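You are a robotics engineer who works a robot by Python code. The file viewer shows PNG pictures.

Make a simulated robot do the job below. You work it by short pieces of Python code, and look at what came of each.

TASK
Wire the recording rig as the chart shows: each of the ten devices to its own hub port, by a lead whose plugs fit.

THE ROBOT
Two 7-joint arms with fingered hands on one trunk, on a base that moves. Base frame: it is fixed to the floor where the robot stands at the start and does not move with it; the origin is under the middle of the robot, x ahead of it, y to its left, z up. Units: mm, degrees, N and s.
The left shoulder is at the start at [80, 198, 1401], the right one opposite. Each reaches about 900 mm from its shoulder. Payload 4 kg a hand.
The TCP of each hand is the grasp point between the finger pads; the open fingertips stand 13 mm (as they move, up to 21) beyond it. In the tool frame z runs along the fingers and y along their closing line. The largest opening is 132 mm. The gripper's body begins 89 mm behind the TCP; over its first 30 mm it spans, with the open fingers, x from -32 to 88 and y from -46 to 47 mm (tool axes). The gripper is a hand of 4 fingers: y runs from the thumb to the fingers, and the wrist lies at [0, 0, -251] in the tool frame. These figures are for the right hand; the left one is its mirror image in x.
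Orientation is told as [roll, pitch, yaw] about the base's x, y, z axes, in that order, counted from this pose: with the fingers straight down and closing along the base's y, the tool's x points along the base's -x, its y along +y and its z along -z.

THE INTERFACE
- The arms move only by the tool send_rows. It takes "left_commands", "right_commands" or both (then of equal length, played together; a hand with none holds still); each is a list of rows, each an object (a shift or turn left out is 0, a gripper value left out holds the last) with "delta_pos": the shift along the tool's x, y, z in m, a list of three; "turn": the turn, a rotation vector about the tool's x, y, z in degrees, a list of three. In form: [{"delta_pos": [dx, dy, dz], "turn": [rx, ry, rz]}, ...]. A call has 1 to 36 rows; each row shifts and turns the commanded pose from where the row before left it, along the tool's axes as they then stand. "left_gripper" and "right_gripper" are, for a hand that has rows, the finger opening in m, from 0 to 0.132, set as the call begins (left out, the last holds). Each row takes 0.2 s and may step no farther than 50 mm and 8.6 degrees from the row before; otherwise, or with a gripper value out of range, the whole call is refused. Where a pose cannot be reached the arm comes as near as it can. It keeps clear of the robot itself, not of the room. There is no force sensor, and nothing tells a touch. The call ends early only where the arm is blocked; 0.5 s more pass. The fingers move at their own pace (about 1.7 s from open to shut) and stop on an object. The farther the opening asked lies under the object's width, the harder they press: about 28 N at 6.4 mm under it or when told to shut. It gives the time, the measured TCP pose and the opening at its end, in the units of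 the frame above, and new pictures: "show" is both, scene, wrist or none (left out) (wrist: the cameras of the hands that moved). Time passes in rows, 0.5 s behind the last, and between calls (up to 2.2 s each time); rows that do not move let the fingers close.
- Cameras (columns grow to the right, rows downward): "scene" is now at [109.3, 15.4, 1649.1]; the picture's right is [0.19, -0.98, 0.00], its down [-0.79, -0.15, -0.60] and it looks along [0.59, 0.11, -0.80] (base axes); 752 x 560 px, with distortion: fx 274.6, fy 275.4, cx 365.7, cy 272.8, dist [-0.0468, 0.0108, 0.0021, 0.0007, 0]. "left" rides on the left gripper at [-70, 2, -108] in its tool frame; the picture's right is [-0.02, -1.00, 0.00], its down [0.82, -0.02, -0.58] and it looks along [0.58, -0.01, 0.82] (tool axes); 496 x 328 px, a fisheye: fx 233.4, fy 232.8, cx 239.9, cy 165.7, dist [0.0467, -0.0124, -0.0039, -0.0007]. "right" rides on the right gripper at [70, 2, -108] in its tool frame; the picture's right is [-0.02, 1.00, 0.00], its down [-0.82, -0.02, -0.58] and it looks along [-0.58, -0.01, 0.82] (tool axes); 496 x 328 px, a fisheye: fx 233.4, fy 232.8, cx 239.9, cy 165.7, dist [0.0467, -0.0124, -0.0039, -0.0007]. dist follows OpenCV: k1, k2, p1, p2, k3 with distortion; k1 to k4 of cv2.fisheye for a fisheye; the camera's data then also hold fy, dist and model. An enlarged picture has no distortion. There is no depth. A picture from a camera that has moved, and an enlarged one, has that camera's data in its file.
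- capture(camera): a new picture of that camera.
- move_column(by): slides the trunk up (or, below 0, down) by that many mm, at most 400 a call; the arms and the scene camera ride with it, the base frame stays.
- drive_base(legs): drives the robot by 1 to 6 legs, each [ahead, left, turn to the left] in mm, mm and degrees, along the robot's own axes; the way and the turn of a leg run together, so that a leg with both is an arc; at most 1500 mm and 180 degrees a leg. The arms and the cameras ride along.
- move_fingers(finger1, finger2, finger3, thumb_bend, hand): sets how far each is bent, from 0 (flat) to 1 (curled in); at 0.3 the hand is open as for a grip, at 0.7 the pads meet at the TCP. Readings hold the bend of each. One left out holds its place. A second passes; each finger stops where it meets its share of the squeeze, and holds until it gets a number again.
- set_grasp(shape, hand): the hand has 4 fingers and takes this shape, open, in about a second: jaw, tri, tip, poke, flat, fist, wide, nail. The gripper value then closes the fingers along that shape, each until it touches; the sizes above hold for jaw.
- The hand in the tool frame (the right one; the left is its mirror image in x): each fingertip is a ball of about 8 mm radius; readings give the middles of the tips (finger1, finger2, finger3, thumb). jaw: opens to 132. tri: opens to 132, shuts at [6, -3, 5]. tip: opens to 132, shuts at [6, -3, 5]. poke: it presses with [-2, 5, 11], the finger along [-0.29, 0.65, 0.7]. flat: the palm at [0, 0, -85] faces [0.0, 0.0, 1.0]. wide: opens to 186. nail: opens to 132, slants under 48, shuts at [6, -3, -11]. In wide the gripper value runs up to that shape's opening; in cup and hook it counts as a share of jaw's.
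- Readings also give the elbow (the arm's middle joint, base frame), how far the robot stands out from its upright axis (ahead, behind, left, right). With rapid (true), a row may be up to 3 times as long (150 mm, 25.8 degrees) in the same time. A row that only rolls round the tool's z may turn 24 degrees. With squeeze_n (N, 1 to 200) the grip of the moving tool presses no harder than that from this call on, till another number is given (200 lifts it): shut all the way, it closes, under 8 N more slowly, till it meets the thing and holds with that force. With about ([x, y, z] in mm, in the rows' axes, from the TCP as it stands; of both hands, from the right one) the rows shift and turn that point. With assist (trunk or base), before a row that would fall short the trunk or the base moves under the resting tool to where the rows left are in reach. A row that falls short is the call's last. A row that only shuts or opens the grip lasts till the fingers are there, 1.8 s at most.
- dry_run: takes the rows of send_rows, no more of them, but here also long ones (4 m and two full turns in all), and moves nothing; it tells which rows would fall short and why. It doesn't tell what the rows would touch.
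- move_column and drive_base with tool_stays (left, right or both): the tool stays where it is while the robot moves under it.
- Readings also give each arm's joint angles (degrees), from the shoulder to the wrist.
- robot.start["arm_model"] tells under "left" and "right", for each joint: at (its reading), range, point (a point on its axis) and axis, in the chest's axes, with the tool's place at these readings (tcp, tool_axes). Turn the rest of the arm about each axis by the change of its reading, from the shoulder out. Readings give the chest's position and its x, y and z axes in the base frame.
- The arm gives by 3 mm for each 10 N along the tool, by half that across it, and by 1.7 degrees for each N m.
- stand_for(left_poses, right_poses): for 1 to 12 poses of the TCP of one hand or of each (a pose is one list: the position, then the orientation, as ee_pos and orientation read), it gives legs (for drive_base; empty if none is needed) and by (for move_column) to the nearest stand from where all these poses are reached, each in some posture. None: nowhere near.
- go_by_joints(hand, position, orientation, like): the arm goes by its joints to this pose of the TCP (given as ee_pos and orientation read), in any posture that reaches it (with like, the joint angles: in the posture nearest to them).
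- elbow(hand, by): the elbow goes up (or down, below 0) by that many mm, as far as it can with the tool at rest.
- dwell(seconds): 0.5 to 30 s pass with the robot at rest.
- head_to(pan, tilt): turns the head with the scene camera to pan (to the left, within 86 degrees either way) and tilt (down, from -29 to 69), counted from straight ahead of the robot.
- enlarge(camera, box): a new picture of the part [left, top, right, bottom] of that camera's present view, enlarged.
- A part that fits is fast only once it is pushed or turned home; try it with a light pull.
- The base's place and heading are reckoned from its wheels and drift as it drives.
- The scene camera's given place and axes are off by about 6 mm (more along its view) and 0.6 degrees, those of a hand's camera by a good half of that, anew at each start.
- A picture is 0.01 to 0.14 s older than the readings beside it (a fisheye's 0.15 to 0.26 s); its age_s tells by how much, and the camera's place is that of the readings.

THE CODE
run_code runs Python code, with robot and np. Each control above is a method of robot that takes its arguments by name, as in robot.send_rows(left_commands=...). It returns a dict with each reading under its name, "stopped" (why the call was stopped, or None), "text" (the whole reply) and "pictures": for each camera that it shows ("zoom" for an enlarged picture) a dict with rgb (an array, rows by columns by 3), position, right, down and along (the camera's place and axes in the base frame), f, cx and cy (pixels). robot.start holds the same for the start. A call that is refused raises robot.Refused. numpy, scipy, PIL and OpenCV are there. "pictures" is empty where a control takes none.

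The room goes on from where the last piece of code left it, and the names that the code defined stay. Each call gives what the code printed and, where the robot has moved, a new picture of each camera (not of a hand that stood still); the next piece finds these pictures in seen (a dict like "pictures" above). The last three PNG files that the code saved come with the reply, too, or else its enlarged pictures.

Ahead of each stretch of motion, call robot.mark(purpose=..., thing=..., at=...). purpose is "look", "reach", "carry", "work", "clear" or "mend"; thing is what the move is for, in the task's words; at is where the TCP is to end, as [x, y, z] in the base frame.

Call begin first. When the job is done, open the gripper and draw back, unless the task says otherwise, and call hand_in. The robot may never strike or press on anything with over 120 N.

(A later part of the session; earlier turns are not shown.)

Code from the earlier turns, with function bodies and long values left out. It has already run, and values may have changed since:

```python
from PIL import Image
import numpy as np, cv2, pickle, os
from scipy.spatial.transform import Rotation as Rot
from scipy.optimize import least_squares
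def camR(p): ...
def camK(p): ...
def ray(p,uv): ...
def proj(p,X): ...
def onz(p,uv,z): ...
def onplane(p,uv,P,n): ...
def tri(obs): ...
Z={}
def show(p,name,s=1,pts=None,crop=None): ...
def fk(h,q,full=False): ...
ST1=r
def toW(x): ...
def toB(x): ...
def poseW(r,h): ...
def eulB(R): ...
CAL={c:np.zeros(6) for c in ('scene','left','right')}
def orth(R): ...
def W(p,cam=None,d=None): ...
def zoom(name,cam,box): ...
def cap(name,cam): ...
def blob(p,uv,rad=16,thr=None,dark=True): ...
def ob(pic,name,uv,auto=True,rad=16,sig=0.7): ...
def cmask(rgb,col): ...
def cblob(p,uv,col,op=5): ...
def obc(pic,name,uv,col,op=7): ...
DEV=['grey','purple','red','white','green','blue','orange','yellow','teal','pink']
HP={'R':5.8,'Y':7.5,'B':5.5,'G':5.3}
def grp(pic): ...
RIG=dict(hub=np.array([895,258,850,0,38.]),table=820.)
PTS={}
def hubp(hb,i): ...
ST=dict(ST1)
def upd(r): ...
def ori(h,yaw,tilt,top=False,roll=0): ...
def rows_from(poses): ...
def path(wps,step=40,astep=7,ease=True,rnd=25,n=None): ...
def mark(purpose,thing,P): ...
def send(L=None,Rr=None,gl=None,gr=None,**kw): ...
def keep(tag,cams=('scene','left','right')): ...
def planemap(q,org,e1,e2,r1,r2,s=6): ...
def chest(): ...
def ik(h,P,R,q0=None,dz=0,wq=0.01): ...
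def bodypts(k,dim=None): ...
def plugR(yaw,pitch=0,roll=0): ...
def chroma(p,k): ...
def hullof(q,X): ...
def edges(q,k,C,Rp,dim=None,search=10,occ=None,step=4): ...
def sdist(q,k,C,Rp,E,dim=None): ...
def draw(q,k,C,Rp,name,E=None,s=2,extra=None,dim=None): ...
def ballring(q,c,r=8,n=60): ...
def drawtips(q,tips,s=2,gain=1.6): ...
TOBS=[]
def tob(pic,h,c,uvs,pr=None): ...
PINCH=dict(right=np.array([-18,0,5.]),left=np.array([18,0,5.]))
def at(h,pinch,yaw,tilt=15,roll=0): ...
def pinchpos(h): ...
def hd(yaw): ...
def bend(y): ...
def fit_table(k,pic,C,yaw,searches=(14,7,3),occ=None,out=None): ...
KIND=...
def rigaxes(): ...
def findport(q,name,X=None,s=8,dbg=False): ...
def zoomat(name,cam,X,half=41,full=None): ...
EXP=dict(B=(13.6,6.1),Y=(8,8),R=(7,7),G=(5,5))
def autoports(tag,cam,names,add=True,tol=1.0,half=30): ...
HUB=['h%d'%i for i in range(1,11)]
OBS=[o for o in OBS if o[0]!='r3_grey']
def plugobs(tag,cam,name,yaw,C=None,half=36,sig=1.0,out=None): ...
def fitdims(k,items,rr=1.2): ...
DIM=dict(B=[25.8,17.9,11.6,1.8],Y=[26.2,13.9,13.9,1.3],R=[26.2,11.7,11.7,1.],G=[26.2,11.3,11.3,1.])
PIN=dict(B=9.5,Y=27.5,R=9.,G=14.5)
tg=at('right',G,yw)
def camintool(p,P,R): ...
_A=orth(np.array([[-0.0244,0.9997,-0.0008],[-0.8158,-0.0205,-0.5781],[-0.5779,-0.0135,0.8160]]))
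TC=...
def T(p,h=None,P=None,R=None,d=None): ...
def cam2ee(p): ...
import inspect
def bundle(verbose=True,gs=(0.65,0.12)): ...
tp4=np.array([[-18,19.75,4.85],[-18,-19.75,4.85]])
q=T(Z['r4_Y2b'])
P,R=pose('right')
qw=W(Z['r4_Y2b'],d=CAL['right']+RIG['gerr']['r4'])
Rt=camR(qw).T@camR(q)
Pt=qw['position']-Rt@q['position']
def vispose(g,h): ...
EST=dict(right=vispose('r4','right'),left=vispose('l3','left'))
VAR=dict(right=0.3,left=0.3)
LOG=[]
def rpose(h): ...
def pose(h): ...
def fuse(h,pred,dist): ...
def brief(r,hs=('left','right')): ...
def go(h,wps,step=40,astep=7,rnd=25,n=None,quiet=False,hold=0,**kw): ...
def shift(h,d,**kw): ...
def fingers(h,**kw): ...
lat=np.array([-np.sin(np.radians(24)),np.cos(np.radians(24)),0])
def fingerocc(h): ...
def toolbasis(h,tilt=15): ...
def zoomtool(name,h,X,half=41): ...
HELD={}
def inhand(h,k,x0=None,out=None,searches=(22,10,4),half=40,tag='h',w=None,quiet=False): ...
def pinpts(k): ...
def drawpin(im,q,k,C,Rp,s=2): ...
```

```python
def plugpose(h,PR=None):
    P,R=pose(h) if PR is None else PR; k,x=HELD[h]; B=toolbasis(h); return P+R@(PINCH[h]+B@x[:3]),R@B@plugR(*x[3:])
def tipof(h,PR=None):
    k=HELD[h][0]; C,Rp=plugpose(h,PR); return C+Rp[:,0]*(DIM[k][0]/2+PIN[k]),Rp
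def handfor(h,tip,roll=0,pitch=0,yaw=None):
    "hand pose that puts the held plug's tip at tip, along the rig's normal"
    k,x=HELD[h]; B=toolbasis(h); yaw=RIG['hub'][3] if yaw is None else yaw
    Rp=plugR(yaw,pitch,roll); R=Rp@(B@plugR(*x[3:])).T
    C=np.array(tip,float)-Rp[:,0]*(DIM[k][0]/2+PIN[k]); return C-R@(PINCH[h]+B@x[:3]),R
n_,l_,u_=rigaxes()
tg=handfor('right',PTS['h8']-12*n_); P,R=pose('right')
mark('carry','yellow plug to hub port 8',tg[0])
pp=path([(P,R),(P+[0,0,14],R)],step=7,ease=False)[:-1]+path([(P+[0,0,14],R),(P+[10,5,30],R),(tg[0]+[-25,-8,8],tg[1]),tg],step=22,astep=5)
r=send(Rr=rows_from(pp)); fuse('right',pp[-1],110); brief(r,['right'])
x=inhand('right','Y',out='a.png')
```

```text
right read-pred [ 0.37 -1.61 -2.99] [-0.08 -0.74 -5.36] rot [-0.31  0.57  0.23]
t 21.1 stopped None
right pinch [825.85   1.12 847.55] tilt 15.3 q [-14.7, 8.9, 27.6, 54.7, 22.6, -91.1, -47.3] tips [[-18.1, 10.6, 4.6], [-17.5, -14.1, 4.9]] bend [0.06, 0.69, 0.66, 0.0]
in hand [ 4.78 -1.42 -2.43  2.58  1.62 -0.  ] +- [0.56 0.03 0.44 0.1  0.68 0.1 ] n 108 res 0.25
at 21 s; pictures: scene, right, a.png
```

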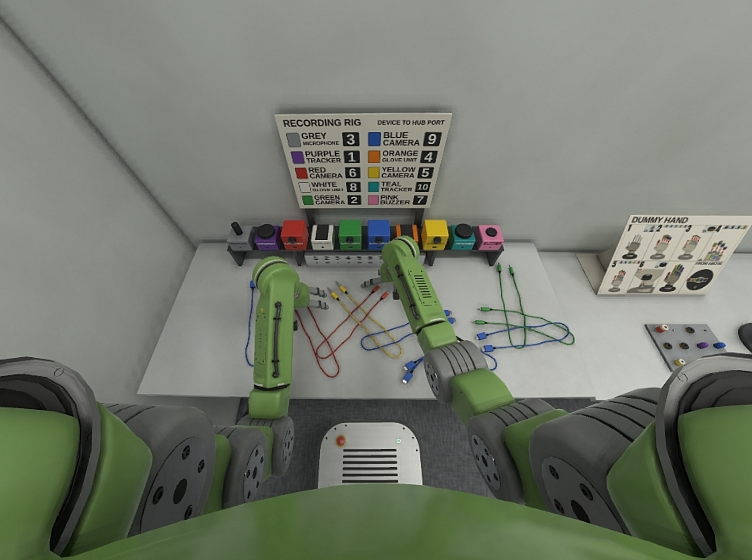

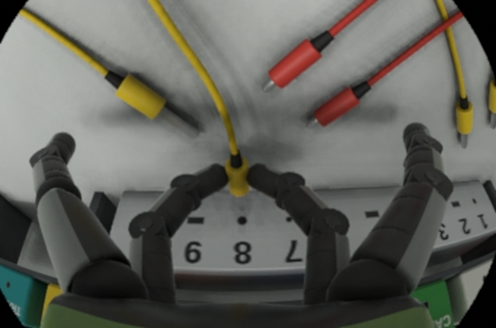

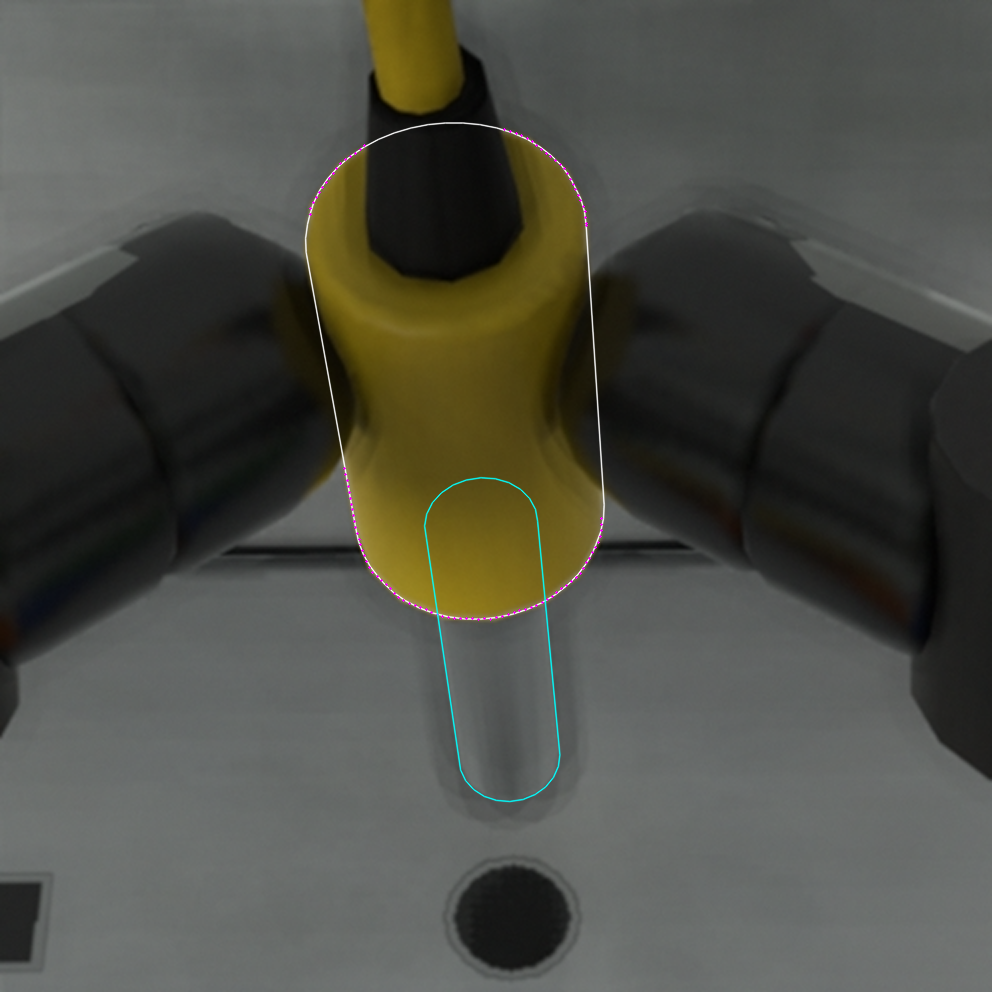

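```python
def camat(p,P,R):
    "hand-camera picture placed at hand pose P,R"
    q=T(p); q.update(position=P+R@q['position'],right=R@q['right'],down=R@q['down'],along=R@q['along']); return q
def Wh(p): return camat(p,*pose(p['cam'])) if p['cam']!='scene' else W(p)
USED=set(); NT=[10]
def locate(h,names=None,add=True,quiet=False):
    P,R=pose(h); full=camat(cap('_f'+h,h),P,R); ob_=[]; NT[0]+=1
    for n in (names or HUB+DEV):
        if n in USED: continue
        v=PTS[n]-full['position']
        if v@full['along']/np.linalg.norm(v)<0.6 or np.linalg.norm(v)>420: continue
        nm='%s%d_%s'%(h[0],NT[0],n); p=zoomat(nm,h,PTS[n],34,full)
        if p is None: continue
        q=camat(p,P,R); f=findport(q,n)
        if f is not None and abs(f[1][0]-EXP[KIND[n]][0])<0.7 and abs(f[1][1]-EXP[KIND[n]][1])<0.8: ob_.append((nm,n,proj(q,f[0])))
        else: del Z[nm]
    if not ob_: print('no ports seen'); return None
    def pr(x): return P+x[:3],Rot.from_rotvec(np.radians(x[3:])).as_matrix()@R
    def f(x):
        e=[(proj(camat(Z[nm],*pr(x)),PTS[n])-uv)*1400/Z[nm]['f'] for nm,n,uv in ob_]
        return np.r_[np.ravel(e)/0.7,x[:3]/0.9,x[3:]/0.1]
    s=least_squares(f,np.zeros(6),loss='soft_l1',f_scale=2); sd=np.sqrt(np.diag(np.linalg.inv(s.jac.T@s.jac)))
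    EST[h]=pr(s.x); VAR[h]=0.1
    if add:
        for nm,n,uv in ob_: OBS.append((nm,n,uv,1.0))
    if not quiet: print('locate',[o[1] for o in ob_],'corr',s.x,'+-',sd,'max res %.1f'%abs(s.fun[:-6]).max())
    return s.x
def report(h,port):
    tip,Rp=tipof(h); n_,l_,u_=rigaxes(); d=tip-PTS[port]; a=Rp[:,0]
    e=np.array([d@n_,d@l_,d@u_]); print('tip-port (in,left,up)',e,'yaw %.1f pitch %.1f roll %.1f'%(np.degrees(np.arctan2(a@l_,a@n_)),np.degrees(np.arcsin(a[2])),np.degrees(np.arcsin(Rp[2,1])))); return e
def sideview(cam,h,port,out='b.png',half=28):
    "the held plug and the port as another camera sees them"
    k=HELD[h][0]; C,Rp=plugpose(h); X=(C+PTS[port])/2
    p=zoomat(cam[0]+'_side',cam,X,half if cam!='scene' else 41,Wh(cap('_f'+cam,cam)))
    if p is None: print('not in view'); return
    q=Wh(p); im=draw(q,k,C,Rp,None); drawpin(im,q,k,C,Rp); u,v=(proj(q,PTS[port])+.5)*2
    cv2.drawMarker(im,(int(u),int(v)),(255,0,255),cv2.MARKER_CROSS,14,1); Image.fromarray(im).save(out)
locate('right'); report('right','h8'); locate('left'); sideview('left','right','h8'); sideview('scene','right','h8','c.png')
```

```text
locate ['h2', 'h5', 'h8', 'h9'] corr [-0.33  0.79  0.31  0.07 -0.01  0.01] +- [0.18 0.1  0.16 0.03 0.1  0.05] max res 0.5
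tip-port (in,left,up) [-12.53  -0.08  -3.42] yaw 2.6 pitch 1.9 roll -0.3
locate ['h1', 'h2', 'h3', 'h7', 'purple', 'red', 'white', 'blue'] corr [-0.45  0.01  0.23  0.01 -0.07  0.05] +- [0.18 0.24 0.3  0.02 0.08 0.05] max res 0.6
at 21 s; pictures: b.png, c.png
```

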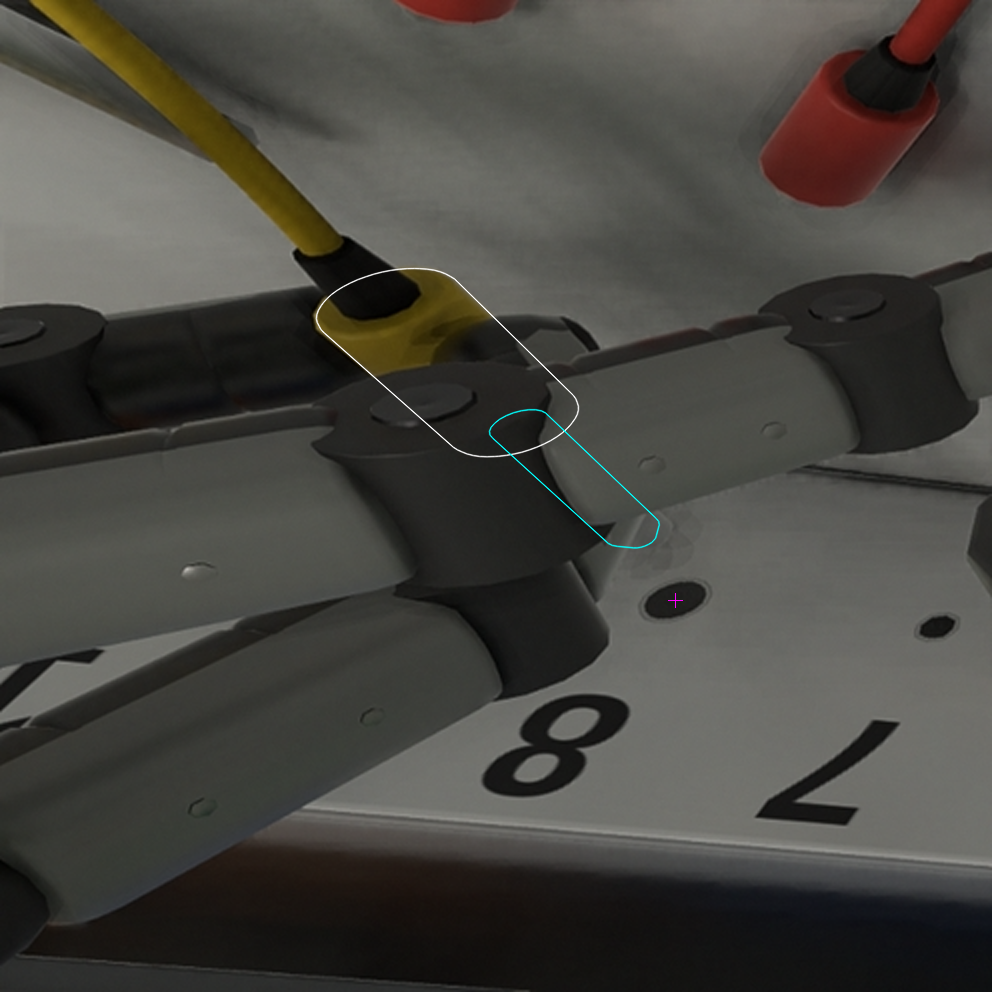

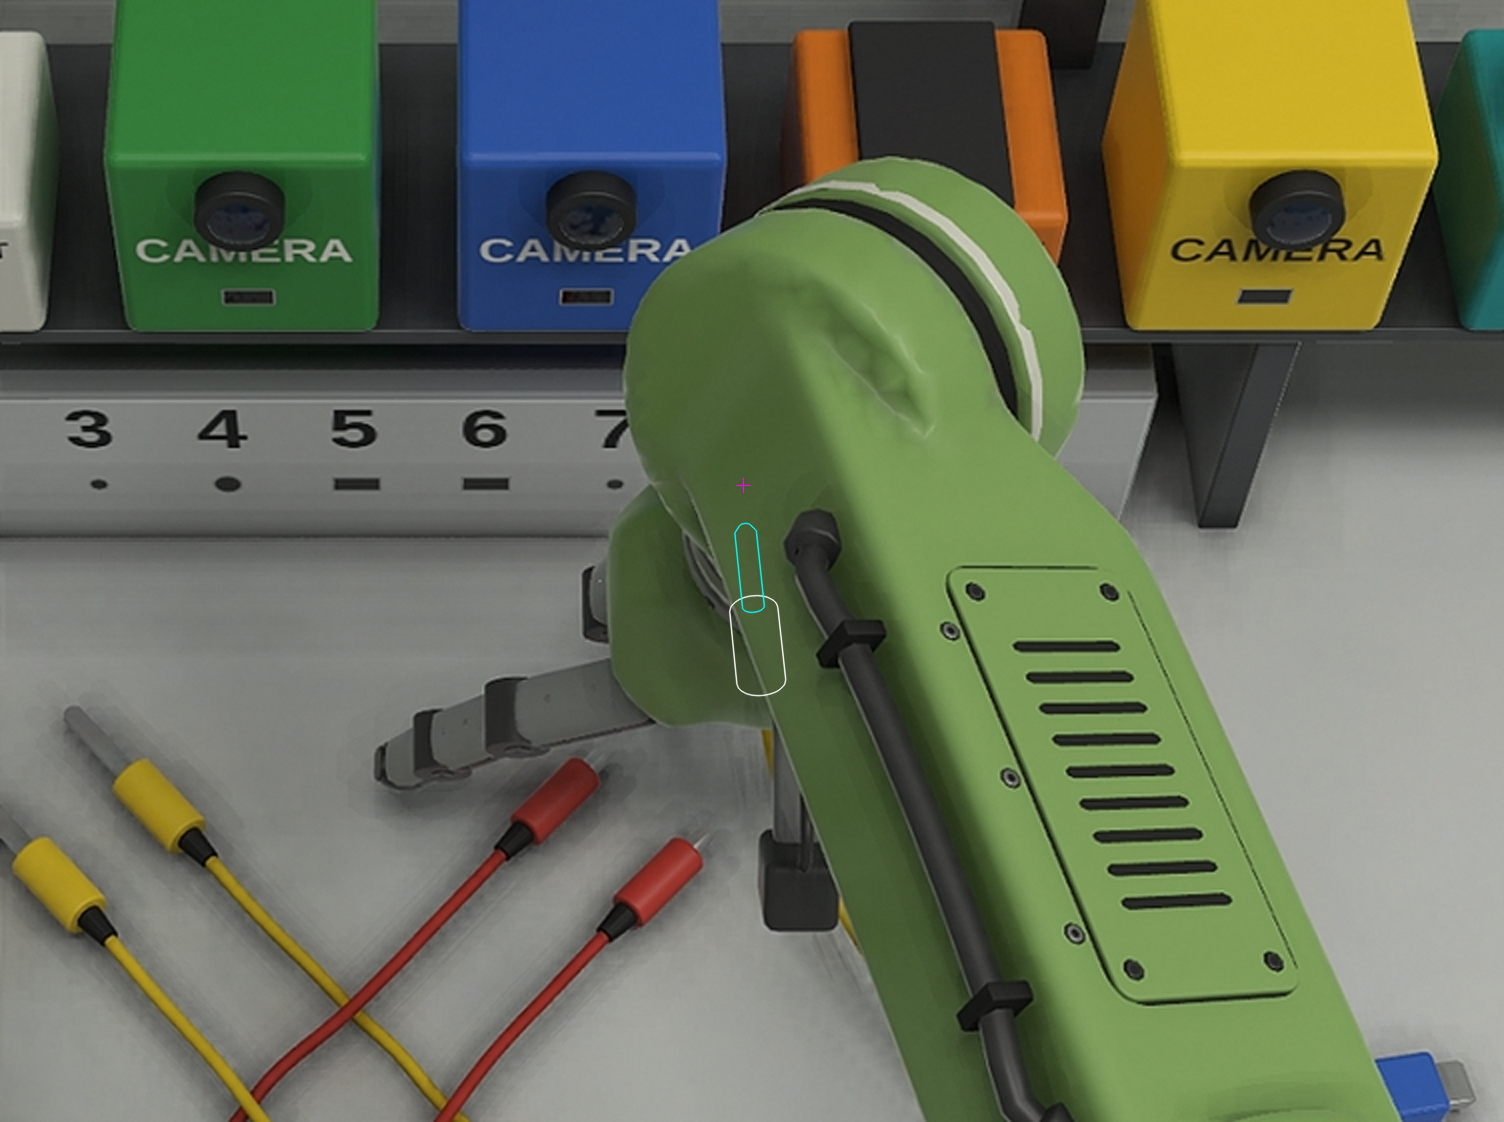

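```python
tg=handfor('right',PTS['h8']-3*n_); mark('carry','yellow plug to hub port 8',tg[0])
go('right',[tg],n=3)
x=inhand('right','Y',out='a.png',searches=(10,4)); locate('right'); report('right','h8'); sideview('left','right','h8')
```

```text
right read-pred [ 1.39 -0.88  0.08] [ 0.95 -0.5  -1.78] rot [ 0.05 -0.06 -0.15]
t 22.1 stopped None
right pinch [835.67   3.57 852.47] tilt 13.4 q [-14.6, 13.2, 26.8, 50.5, 23.6, -92.8, -43.9] tips [[-18.1, 10.6, 4.6], [-17.5, -14.1, 4.9]] bend [0.06, 0.69, 0.66, 0.0]
in hand [ 4.98 -1.48 -2.91  3.21  3.02 -0.  ] +- [0.53 0.02 0.42 0.09 0.68 0.1 ] n 110 res 0.26
locate ['h5'] corr [-0.07  0.09 -0.01 -0.    0.    0.  ] +- [0.7  0.47 0.44 0.1  0.1  0.1 ] max res 0.0
tip-port (in,left,up) [-2.39  0.02  0.19] yaw 0.5 pitch 1.5 roll 0.1
at 23 s; pictures: scene, right, a.png, b.png
```

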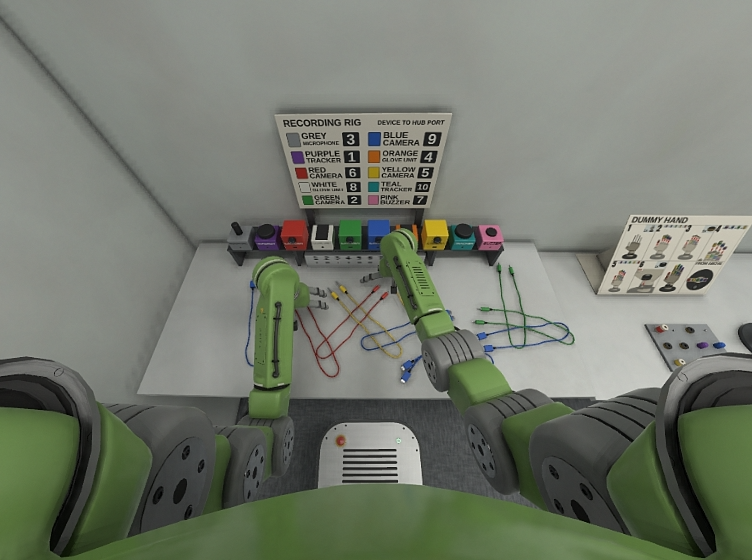

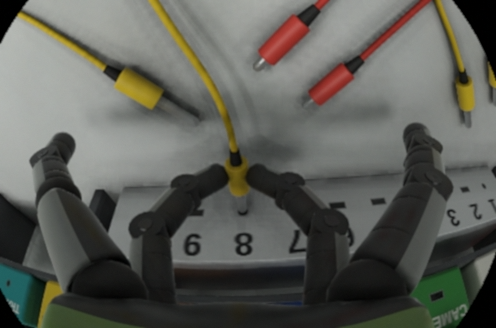

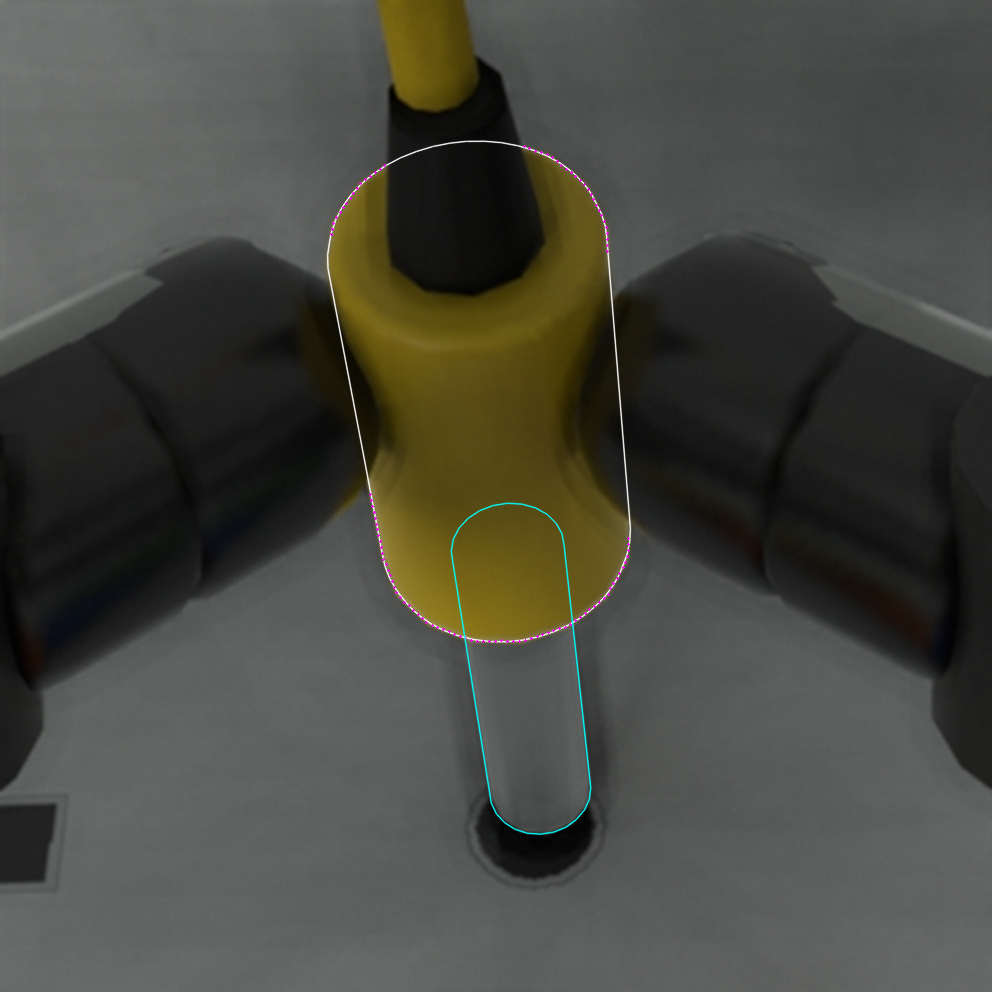

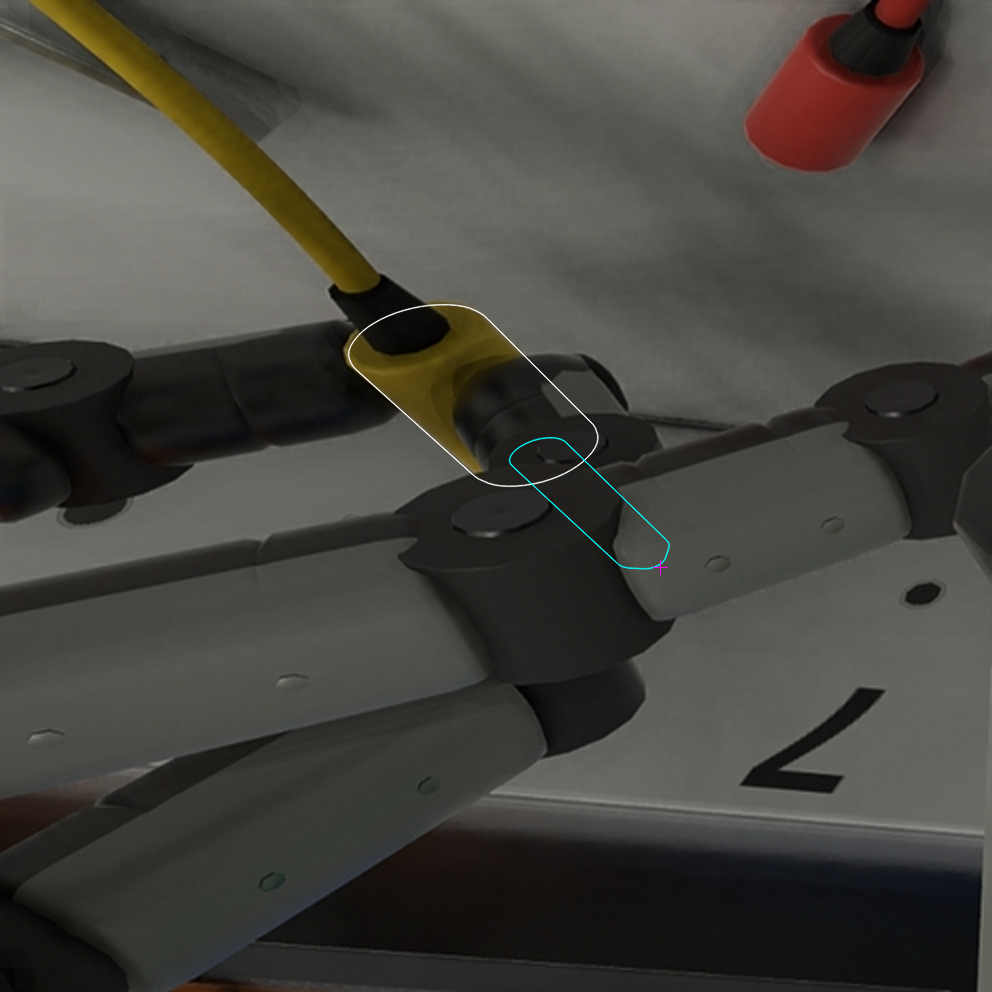

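```python
tg=handfor('right',PTS['h8']+9*n_); mark('work','yellow plug into hub port 8',tg[0])
go('right',[tg],n=3)
x=inhand('right','Y',out='a.png',searches=(22,10,4)); locate('right'); report('right','h8'); sideview('left','right','h8')
```

```text
right read-pred [0.89 0.18 0.33] [0.08 0.43 0.48] rot [ 0.1  -0.22 -0.01]
t 24.1 stopped None
right pinch [847.29   4.03 853.66] tilt 12.2 q [-14.3, 17.5, 25.2, 46.7, 23.8, -92.9, -43.8] tips [[-18.0, 10.2, 4.1], [-17.5, -14.1, 4.9]] bend [0.06, 0.69, 0.66, 0.0]
in hand [ 4.93 -1.57 -3.43  3.19  5.31 -0.  ] +- [0.51 0.02 0.4  0.1  0.72 0.1 ] n 108 res 0.26
locate ['h5', 'h6', 'h10'] corr [-1.45  0.18 -0.13 -0.03  0.    0.05] +- [0.1  0.15 0.12 0.06 0.1  0.08] max res 0.3
tip-port (in,left,up) [7.65 0.25 1.39] yaw 0.0 pitch 2.5 roll 0.1
at 24 s; pictures: scene, right, a.png, b.png
```

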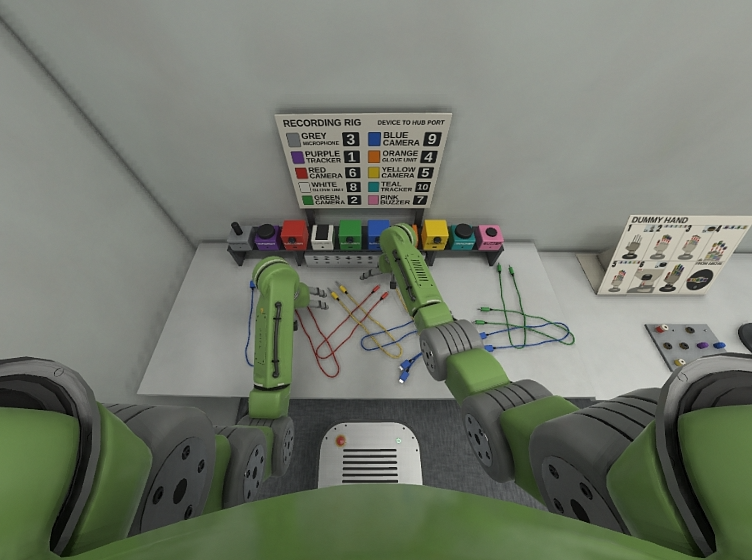

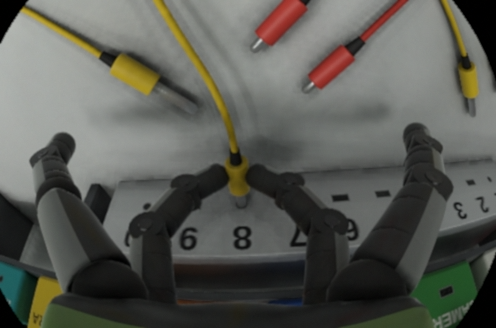

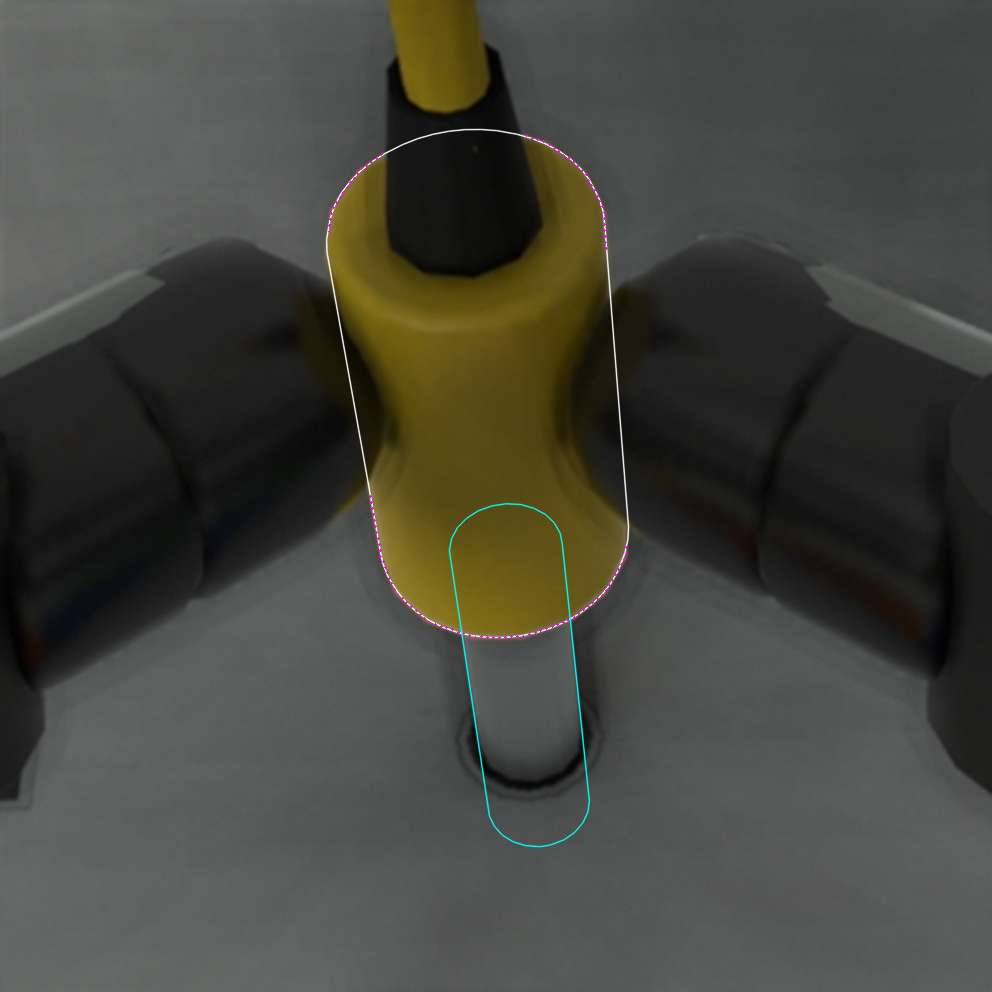

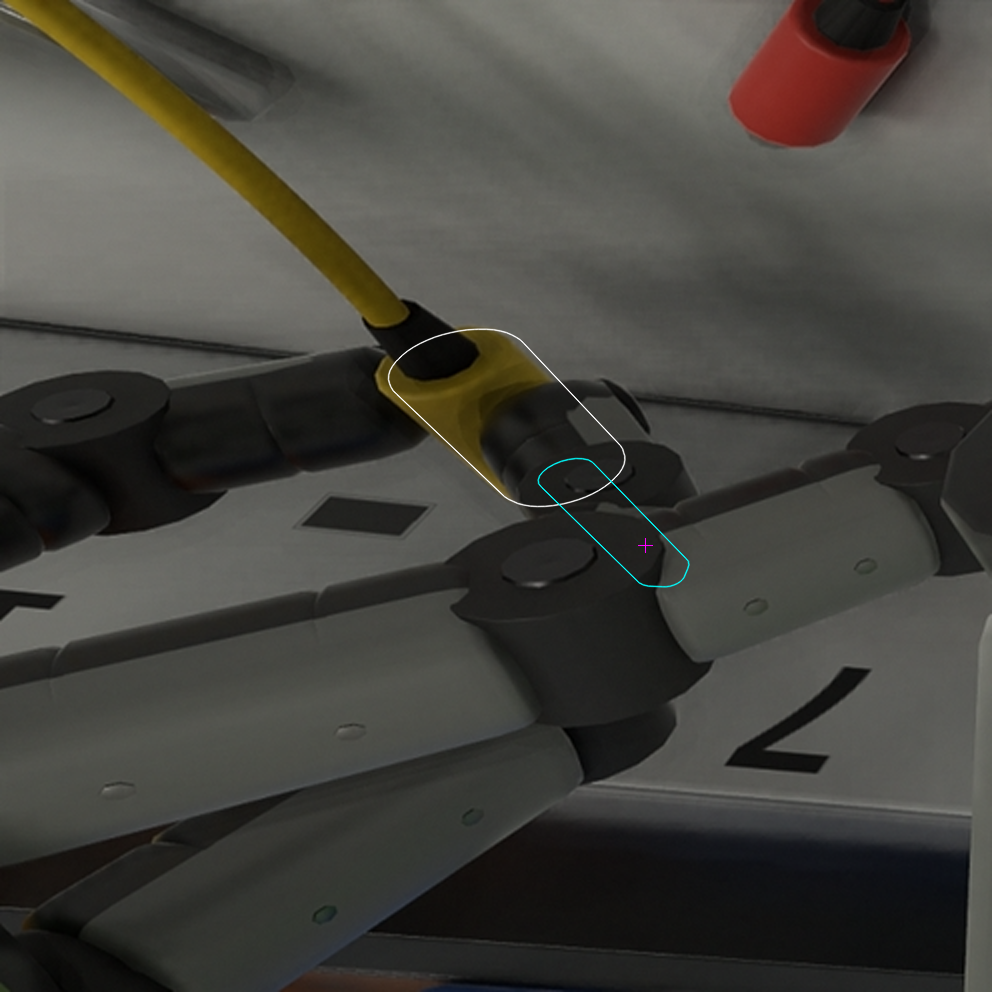

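```python
P,R=pose('right'); mark('work','yellow plug into hub port 8',P+22.5*n_)
shift('right',22.5*n_,n=5,hold=1)
x=inhand('right','Y',out='a.png',searches=(22,10,4),w=[.3,.3,3,.1,.1,10]); locate('right'); report('right','h8'); sideview('left','right','h8')
```

```text
right read-pred [2.77 1.25 0.99] [ 2.19  2.75 -0.06] rot [ 0.07 -0.17 -0.03]
t 25.8 stopped None
right pinch [870.69   5.84 854.03] tilt 12.4 q [-13.8, 24.7, 21.0, 41.0, 22.3, -89.0, -45.7] tips [[-18.3, 3.2, 1.7], [-17.6, -9.9, 2.6]] bend [0.08, 0.73, 0.7, 0.0]
in hand [-6.9  -3.35 -5.3   2.45  4.15 -0.  ] +- [0.44 0.04 0.38 0.32 2.99 0.1 ] n 66 res 0.13
locate ['h3', 'h5', 'h6', 'h10'] corr [ 0.25 -0.72  0.33  0.01 -0.   -0.05] +- [0.08 0.07 0.08 0.03 0.1  0.03] max res 0.3
tip-port (in,left,up) [20.79 -0.25  0.21] yaw -0.8 pitch 1.5 roll 0.1
at 26 s; pictures: scene, right, a.png, b.png
```

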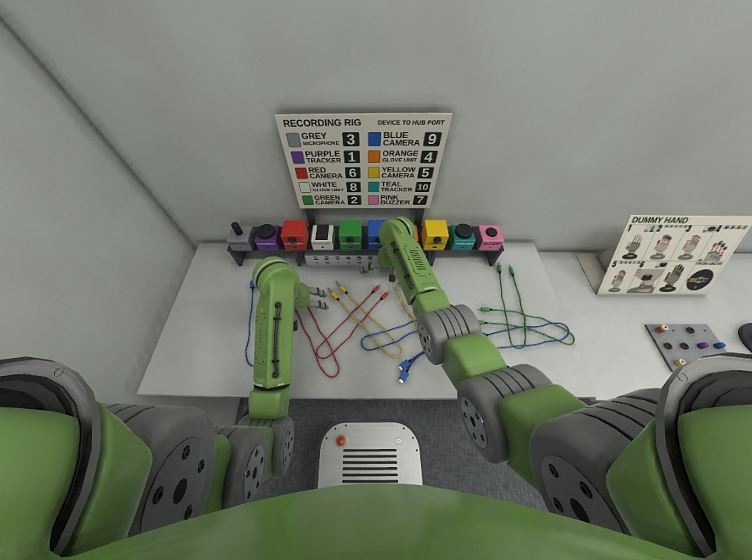

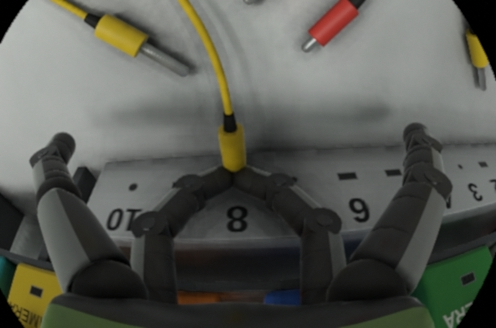

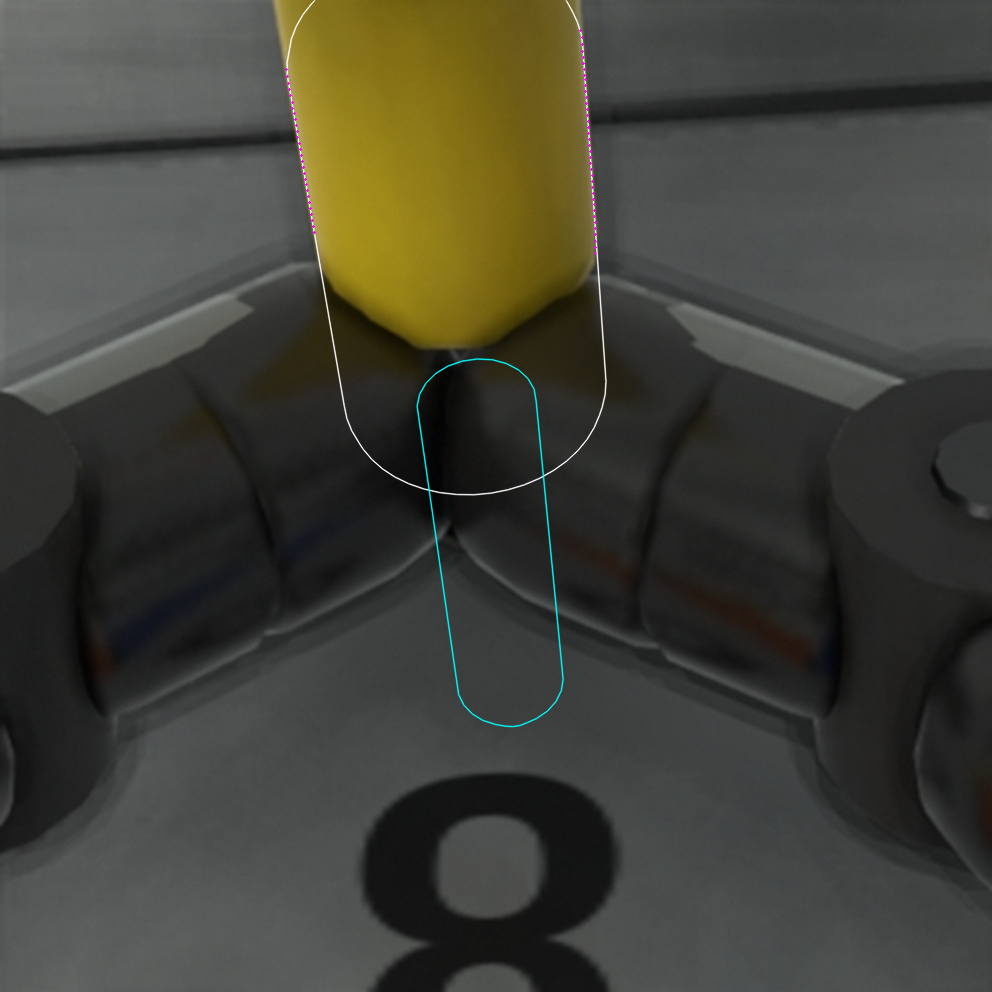

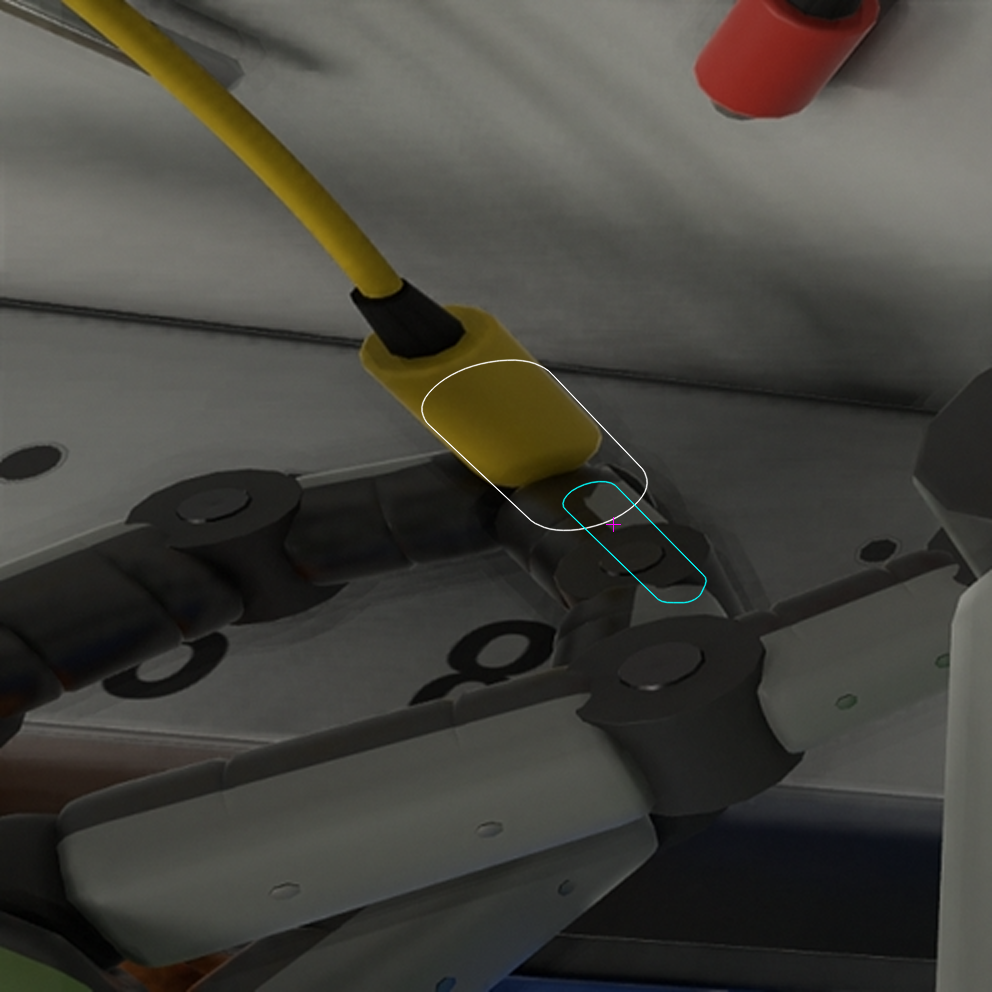

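```python
def fitworld(cams,k,C,ypr,out=None,searches=(25,10,4),w=(.1,.1,.1,.1,.1,10),half=40,occs=None):
    "plug pose in the table frame from one or more cameras"
    x0=np.r_[C,ypr].astype(float); x=x0.copy(); qs=[]
    for c in cams: qs.append(Wh(zoomat(c[0]+'_fw',c,C,half if c!='scene' else 41,Wh(cap('_f'+c,c)))))
    def occw(c):
        if c=='scene': return None
        o_=fingerocc(c); P,R=pose(c); return lambda o,X:o_(R.T@(o-P),R.T@(X-P))
    for se in searches:
        E=[edges(q,k,x[:3],plugR(*x[3:]),search=se if c!='scene' else max(3,se/3),occ=occw(c),step=3) for q,c in zip(qs,cams)]
        s=least_squares(lambda x:np.concatenate([sdist(q,k,x[:3],plugR(*x[3:]),e) for q,e in zip(qs,E) if len(e)]+[(x-x0)*np.array(w)]),x,loss='soft_l1' if se>15 else 'cauchy'); x=s.x
    print('plug',x,'n',[len(e) for e in E],'res %.2f'%np.median(abs(s.fun[:-6])))
    if out:
        ims=[]
        for q,e in zip(qs,E):
            im=draw(q,k,x[:3],plugR(*x[3:]),None,e); drawpin(im,q,k,x[:3],plugR(*x[3:])); ims.append(cv2.resize(im,None,fx=800/im.shape[0],fy=800/im.shape[0],interpolation=cv2.INTER_AREA))
        Image.fromarray(np.hstack(ims)).save(out)
    return x
def seat(x,k,port):
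    Rp=plugR(*x[3:]); f=x[:3]+Rp[:,0]*DIM[k][0]/2-PTS[port]; n_,l_,u_=rigaxes(); e=np.array([f@n_,f@l_,f@u_]); print('body front - port (in,left,up)',e,'yaw %.1f pitch %.1f'%(x[3]-RIG['hub'][3],x[4])); return e
x=fitworld(['right','left'],'Y',PTS['h8']-28*n_,[-0.7,1,0],'a.png'); seat(x,'Y','h8'); print(pinchpos('right'),PTS['h8'])
```

```text
plug [857.58   2.46 849.62  -1.41   1.73   0.01] n [119, 49] res 0.28
body front - port (in,left,up) [-12.72   0.29  -0.24] yaw -0.7 pitch 1.7
[870.94   5.1  854.36] [883.38   1.69 850.25]
at 26 s; pictures: a.png
```

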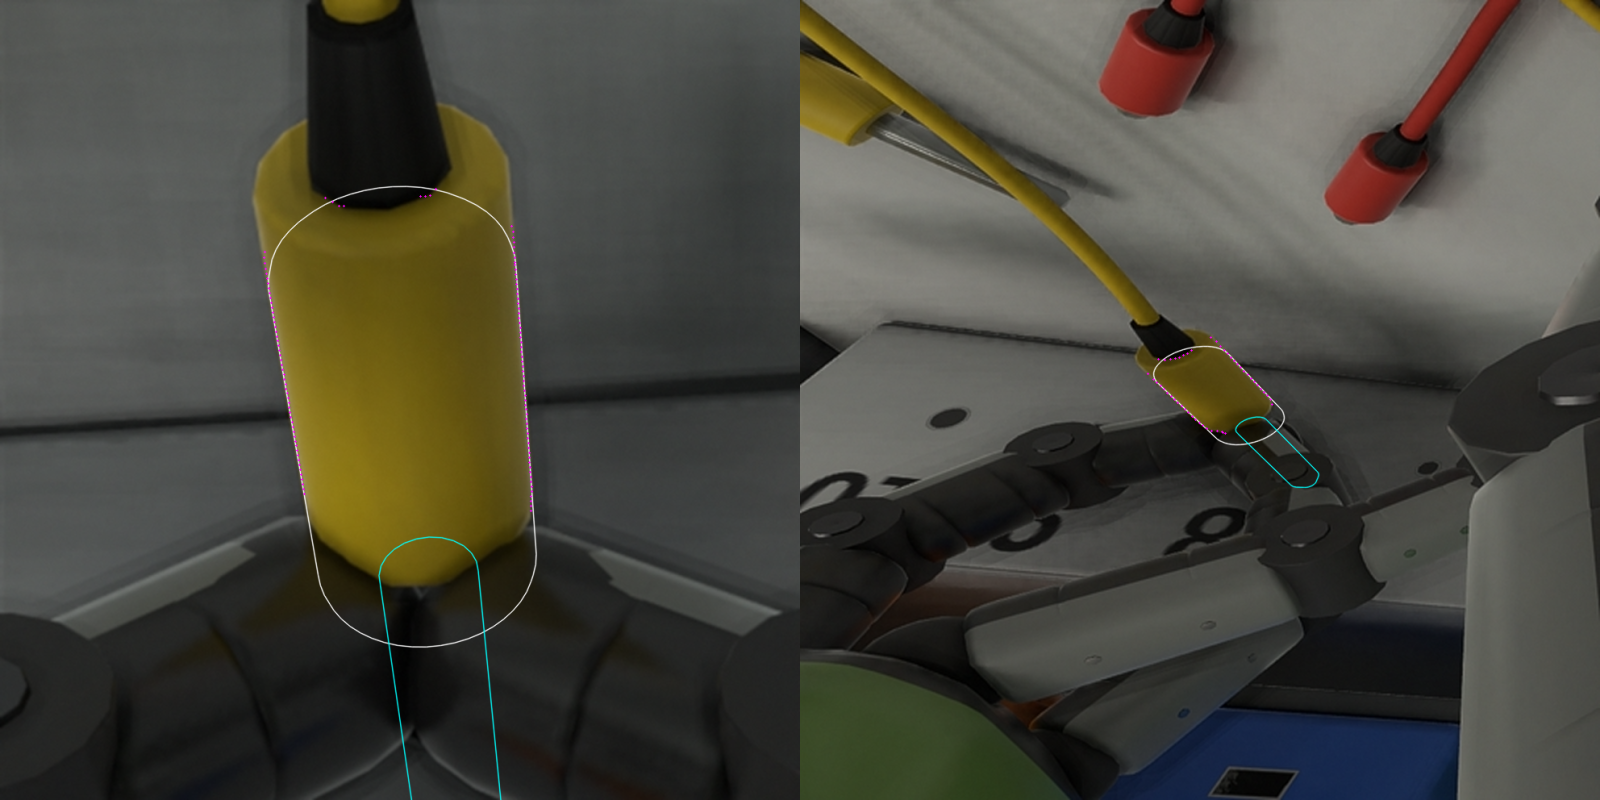

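```python
x=fitworld(['right','left'],'Y',PTS['h8']-33*n_,[-0.7,1,0],'a.png'); seat(x,'Y','h8'); print(ST['text'])
```

```text
plug [851.43   2.57 849.35  -1.35   2.09   0.02] n [179, 65] res 0.36
body front - port (in,left,up) [-18.86   0.34  -0.42] yaw -0.6 pitch 2.1
time: 25.8
left_ee_pos: [612.8, 412.5, 930.0]
left_orientation: [-0.2, 14.8, -158.8]
left_grip_width: 132.0
left_shape: jaw
left_bend: [0.3, 0.3, 0.3, 0.3]
left_fingertips: [[-18.3, 73.7, 5.2], [17.5, 74.1, 5.1], [17.9, -74.8, 4.9], [-18.5, -74.7, 5.4]]
left_joint angles: [-1.3, 0.6, -2.1, 119.5, 43.6, -129.8, -32.7]
left_elbow: [266.1, 339.6, 1062.4]
right_ee_pos: [835.6, 169.0, 855.6]
right_orientation: [0.0, -12.4, 7.1]
right_grip_width: 180.9
right_shape: fingers
right_bend: [0.08, 0.73, 0.7, 0.0]
right_fingertips: [[18.6, 95.2, -9.3], [-18.3, 3.2, 1.7], [-17.6, -9.9, 2.6], [18.1, -99.4, -13.0]]
right_joint angles: [-13.8, 24.7, 21.0, 41.0, 22.3, -89.0, -45.7]
right_elbow: [504.7, 33.4, 1157.4]
right joints allow a turn about the tool's z of: [220.0, -120.0]
trunk travel left (down, up): [-811.0, 29.0]
robot x, y, heading: [195.2, 122.5, 10.8]
stands out: [668.0, 275.0, 290.0, 279.0]
chest position: [196.4, 124.7, 1399.6]
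chest axes: [[0.9819, 0.1893, -0.0024], [-0.1893, 0.9819, -0.0004], [0.0023, 0.0008, 1.0]]
head pan, tilt: [0.0, 56.1]
at 26 s; pictures: a.png
```

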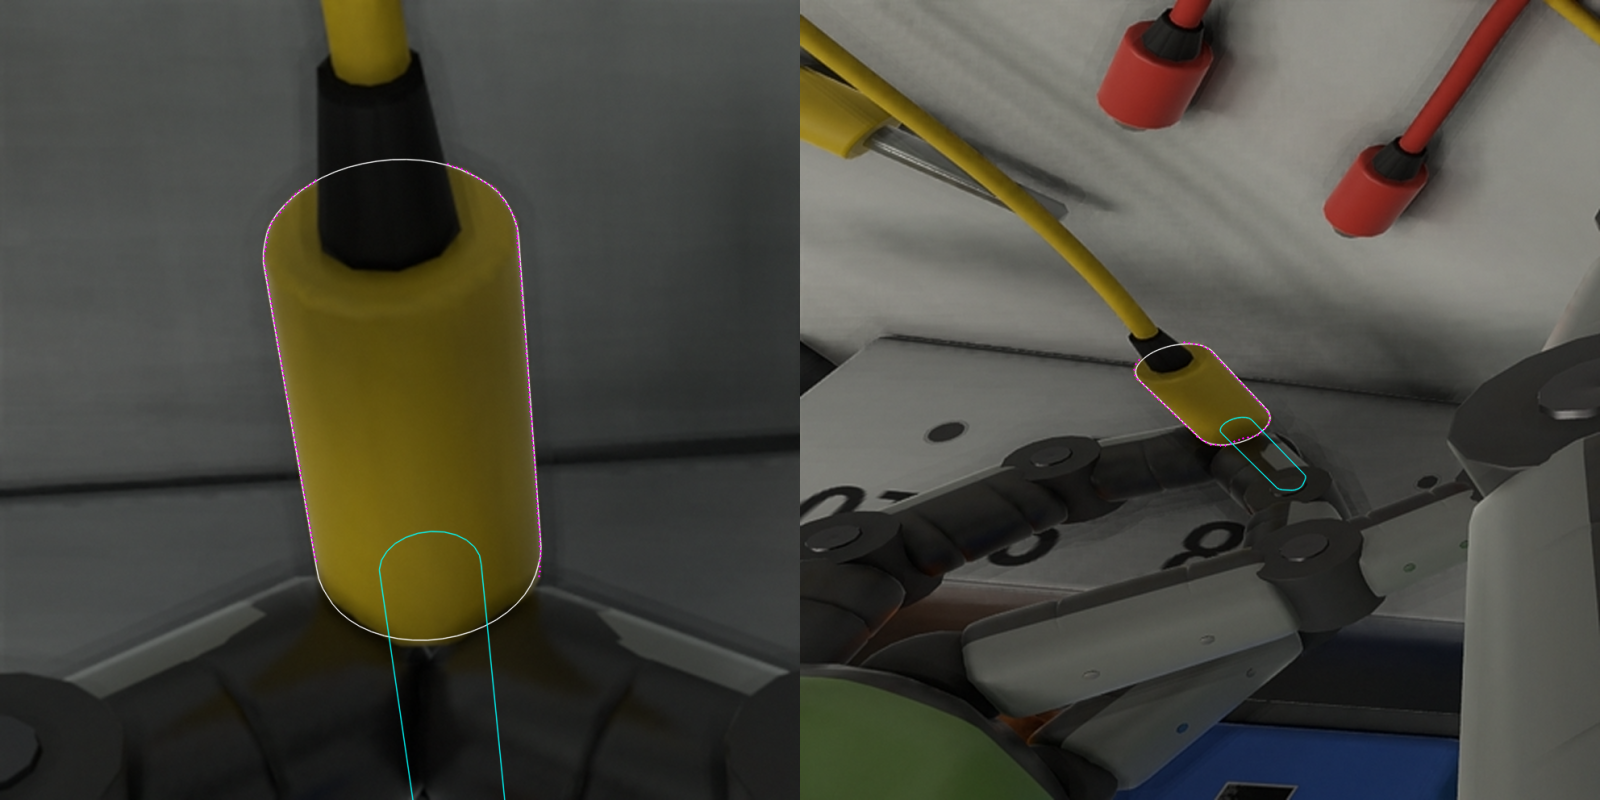

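```python
xs=x.copy()
def grip(h,b): 
    r=upd(robot.move_fingers(hand=h,finger2=b,finger3=b,finger1=0,thumb_bend=0)); brief(r,[h]); return r
G=xs[:3]-6*n_+[0,0,-0.3]; tg=at('right',G,RIG['hub'][3],15)
mark('mend','yellow plug in hub port 8',tg[0])
grip('right',bend(18.5))
go('right',[tg],n=3); locate('right'); print(pinchpos('right')-G)
x=fitworld(['right','left'],'Y',xs[:3],xs[3:],'a.png'); seat(x,'Y','h8')
```

```text
t 26.9 stopped None
right pinch [870.94   5.1  854.36] tilt 12.4 q [-13.7, 24.6, 21.0, 41.0, 22.4, -89.1, -45.7] tips [[-17.8, 20.7, 4.9], [-18.5, -19.7, 4.8]] bend [0.0, 0.63, 0.63, 0.15]
  right read-pred [-0.19  0.67 -0.22] [-2.01  0.59 -0.82] rot [-0.03  0.44 -0.03]
t 28.0 stopped None
right pinch [844.94   2.92 848.68] tilt 14.6 q [-14.0, 14.5, 25.5, 49.5, 22.7, -89.7, -48.4] tips [[-18.0, 19.6, 6.6], [-18.5, -19.7, 4.8]] bend [0.0, 0.63, 0.63, 0.15]
locate ['h3'] corr [-0.15  0.23  0.23  0.01 -0.    0.01] +- [0.6  0.69 0.42 0.09 0.1  0.09] max res 0.0
[-0.64  0.5  -0.15]
plug [851.91   2.48 849.31  -0.24   2.98   0.01] n [199, 31] res 0.45
body front - port (in,left,up) [-18.39   0.51  -0.27] yaw 0.5 pitch 3.0
at 28 s; pictures: scene, right, a.png
```

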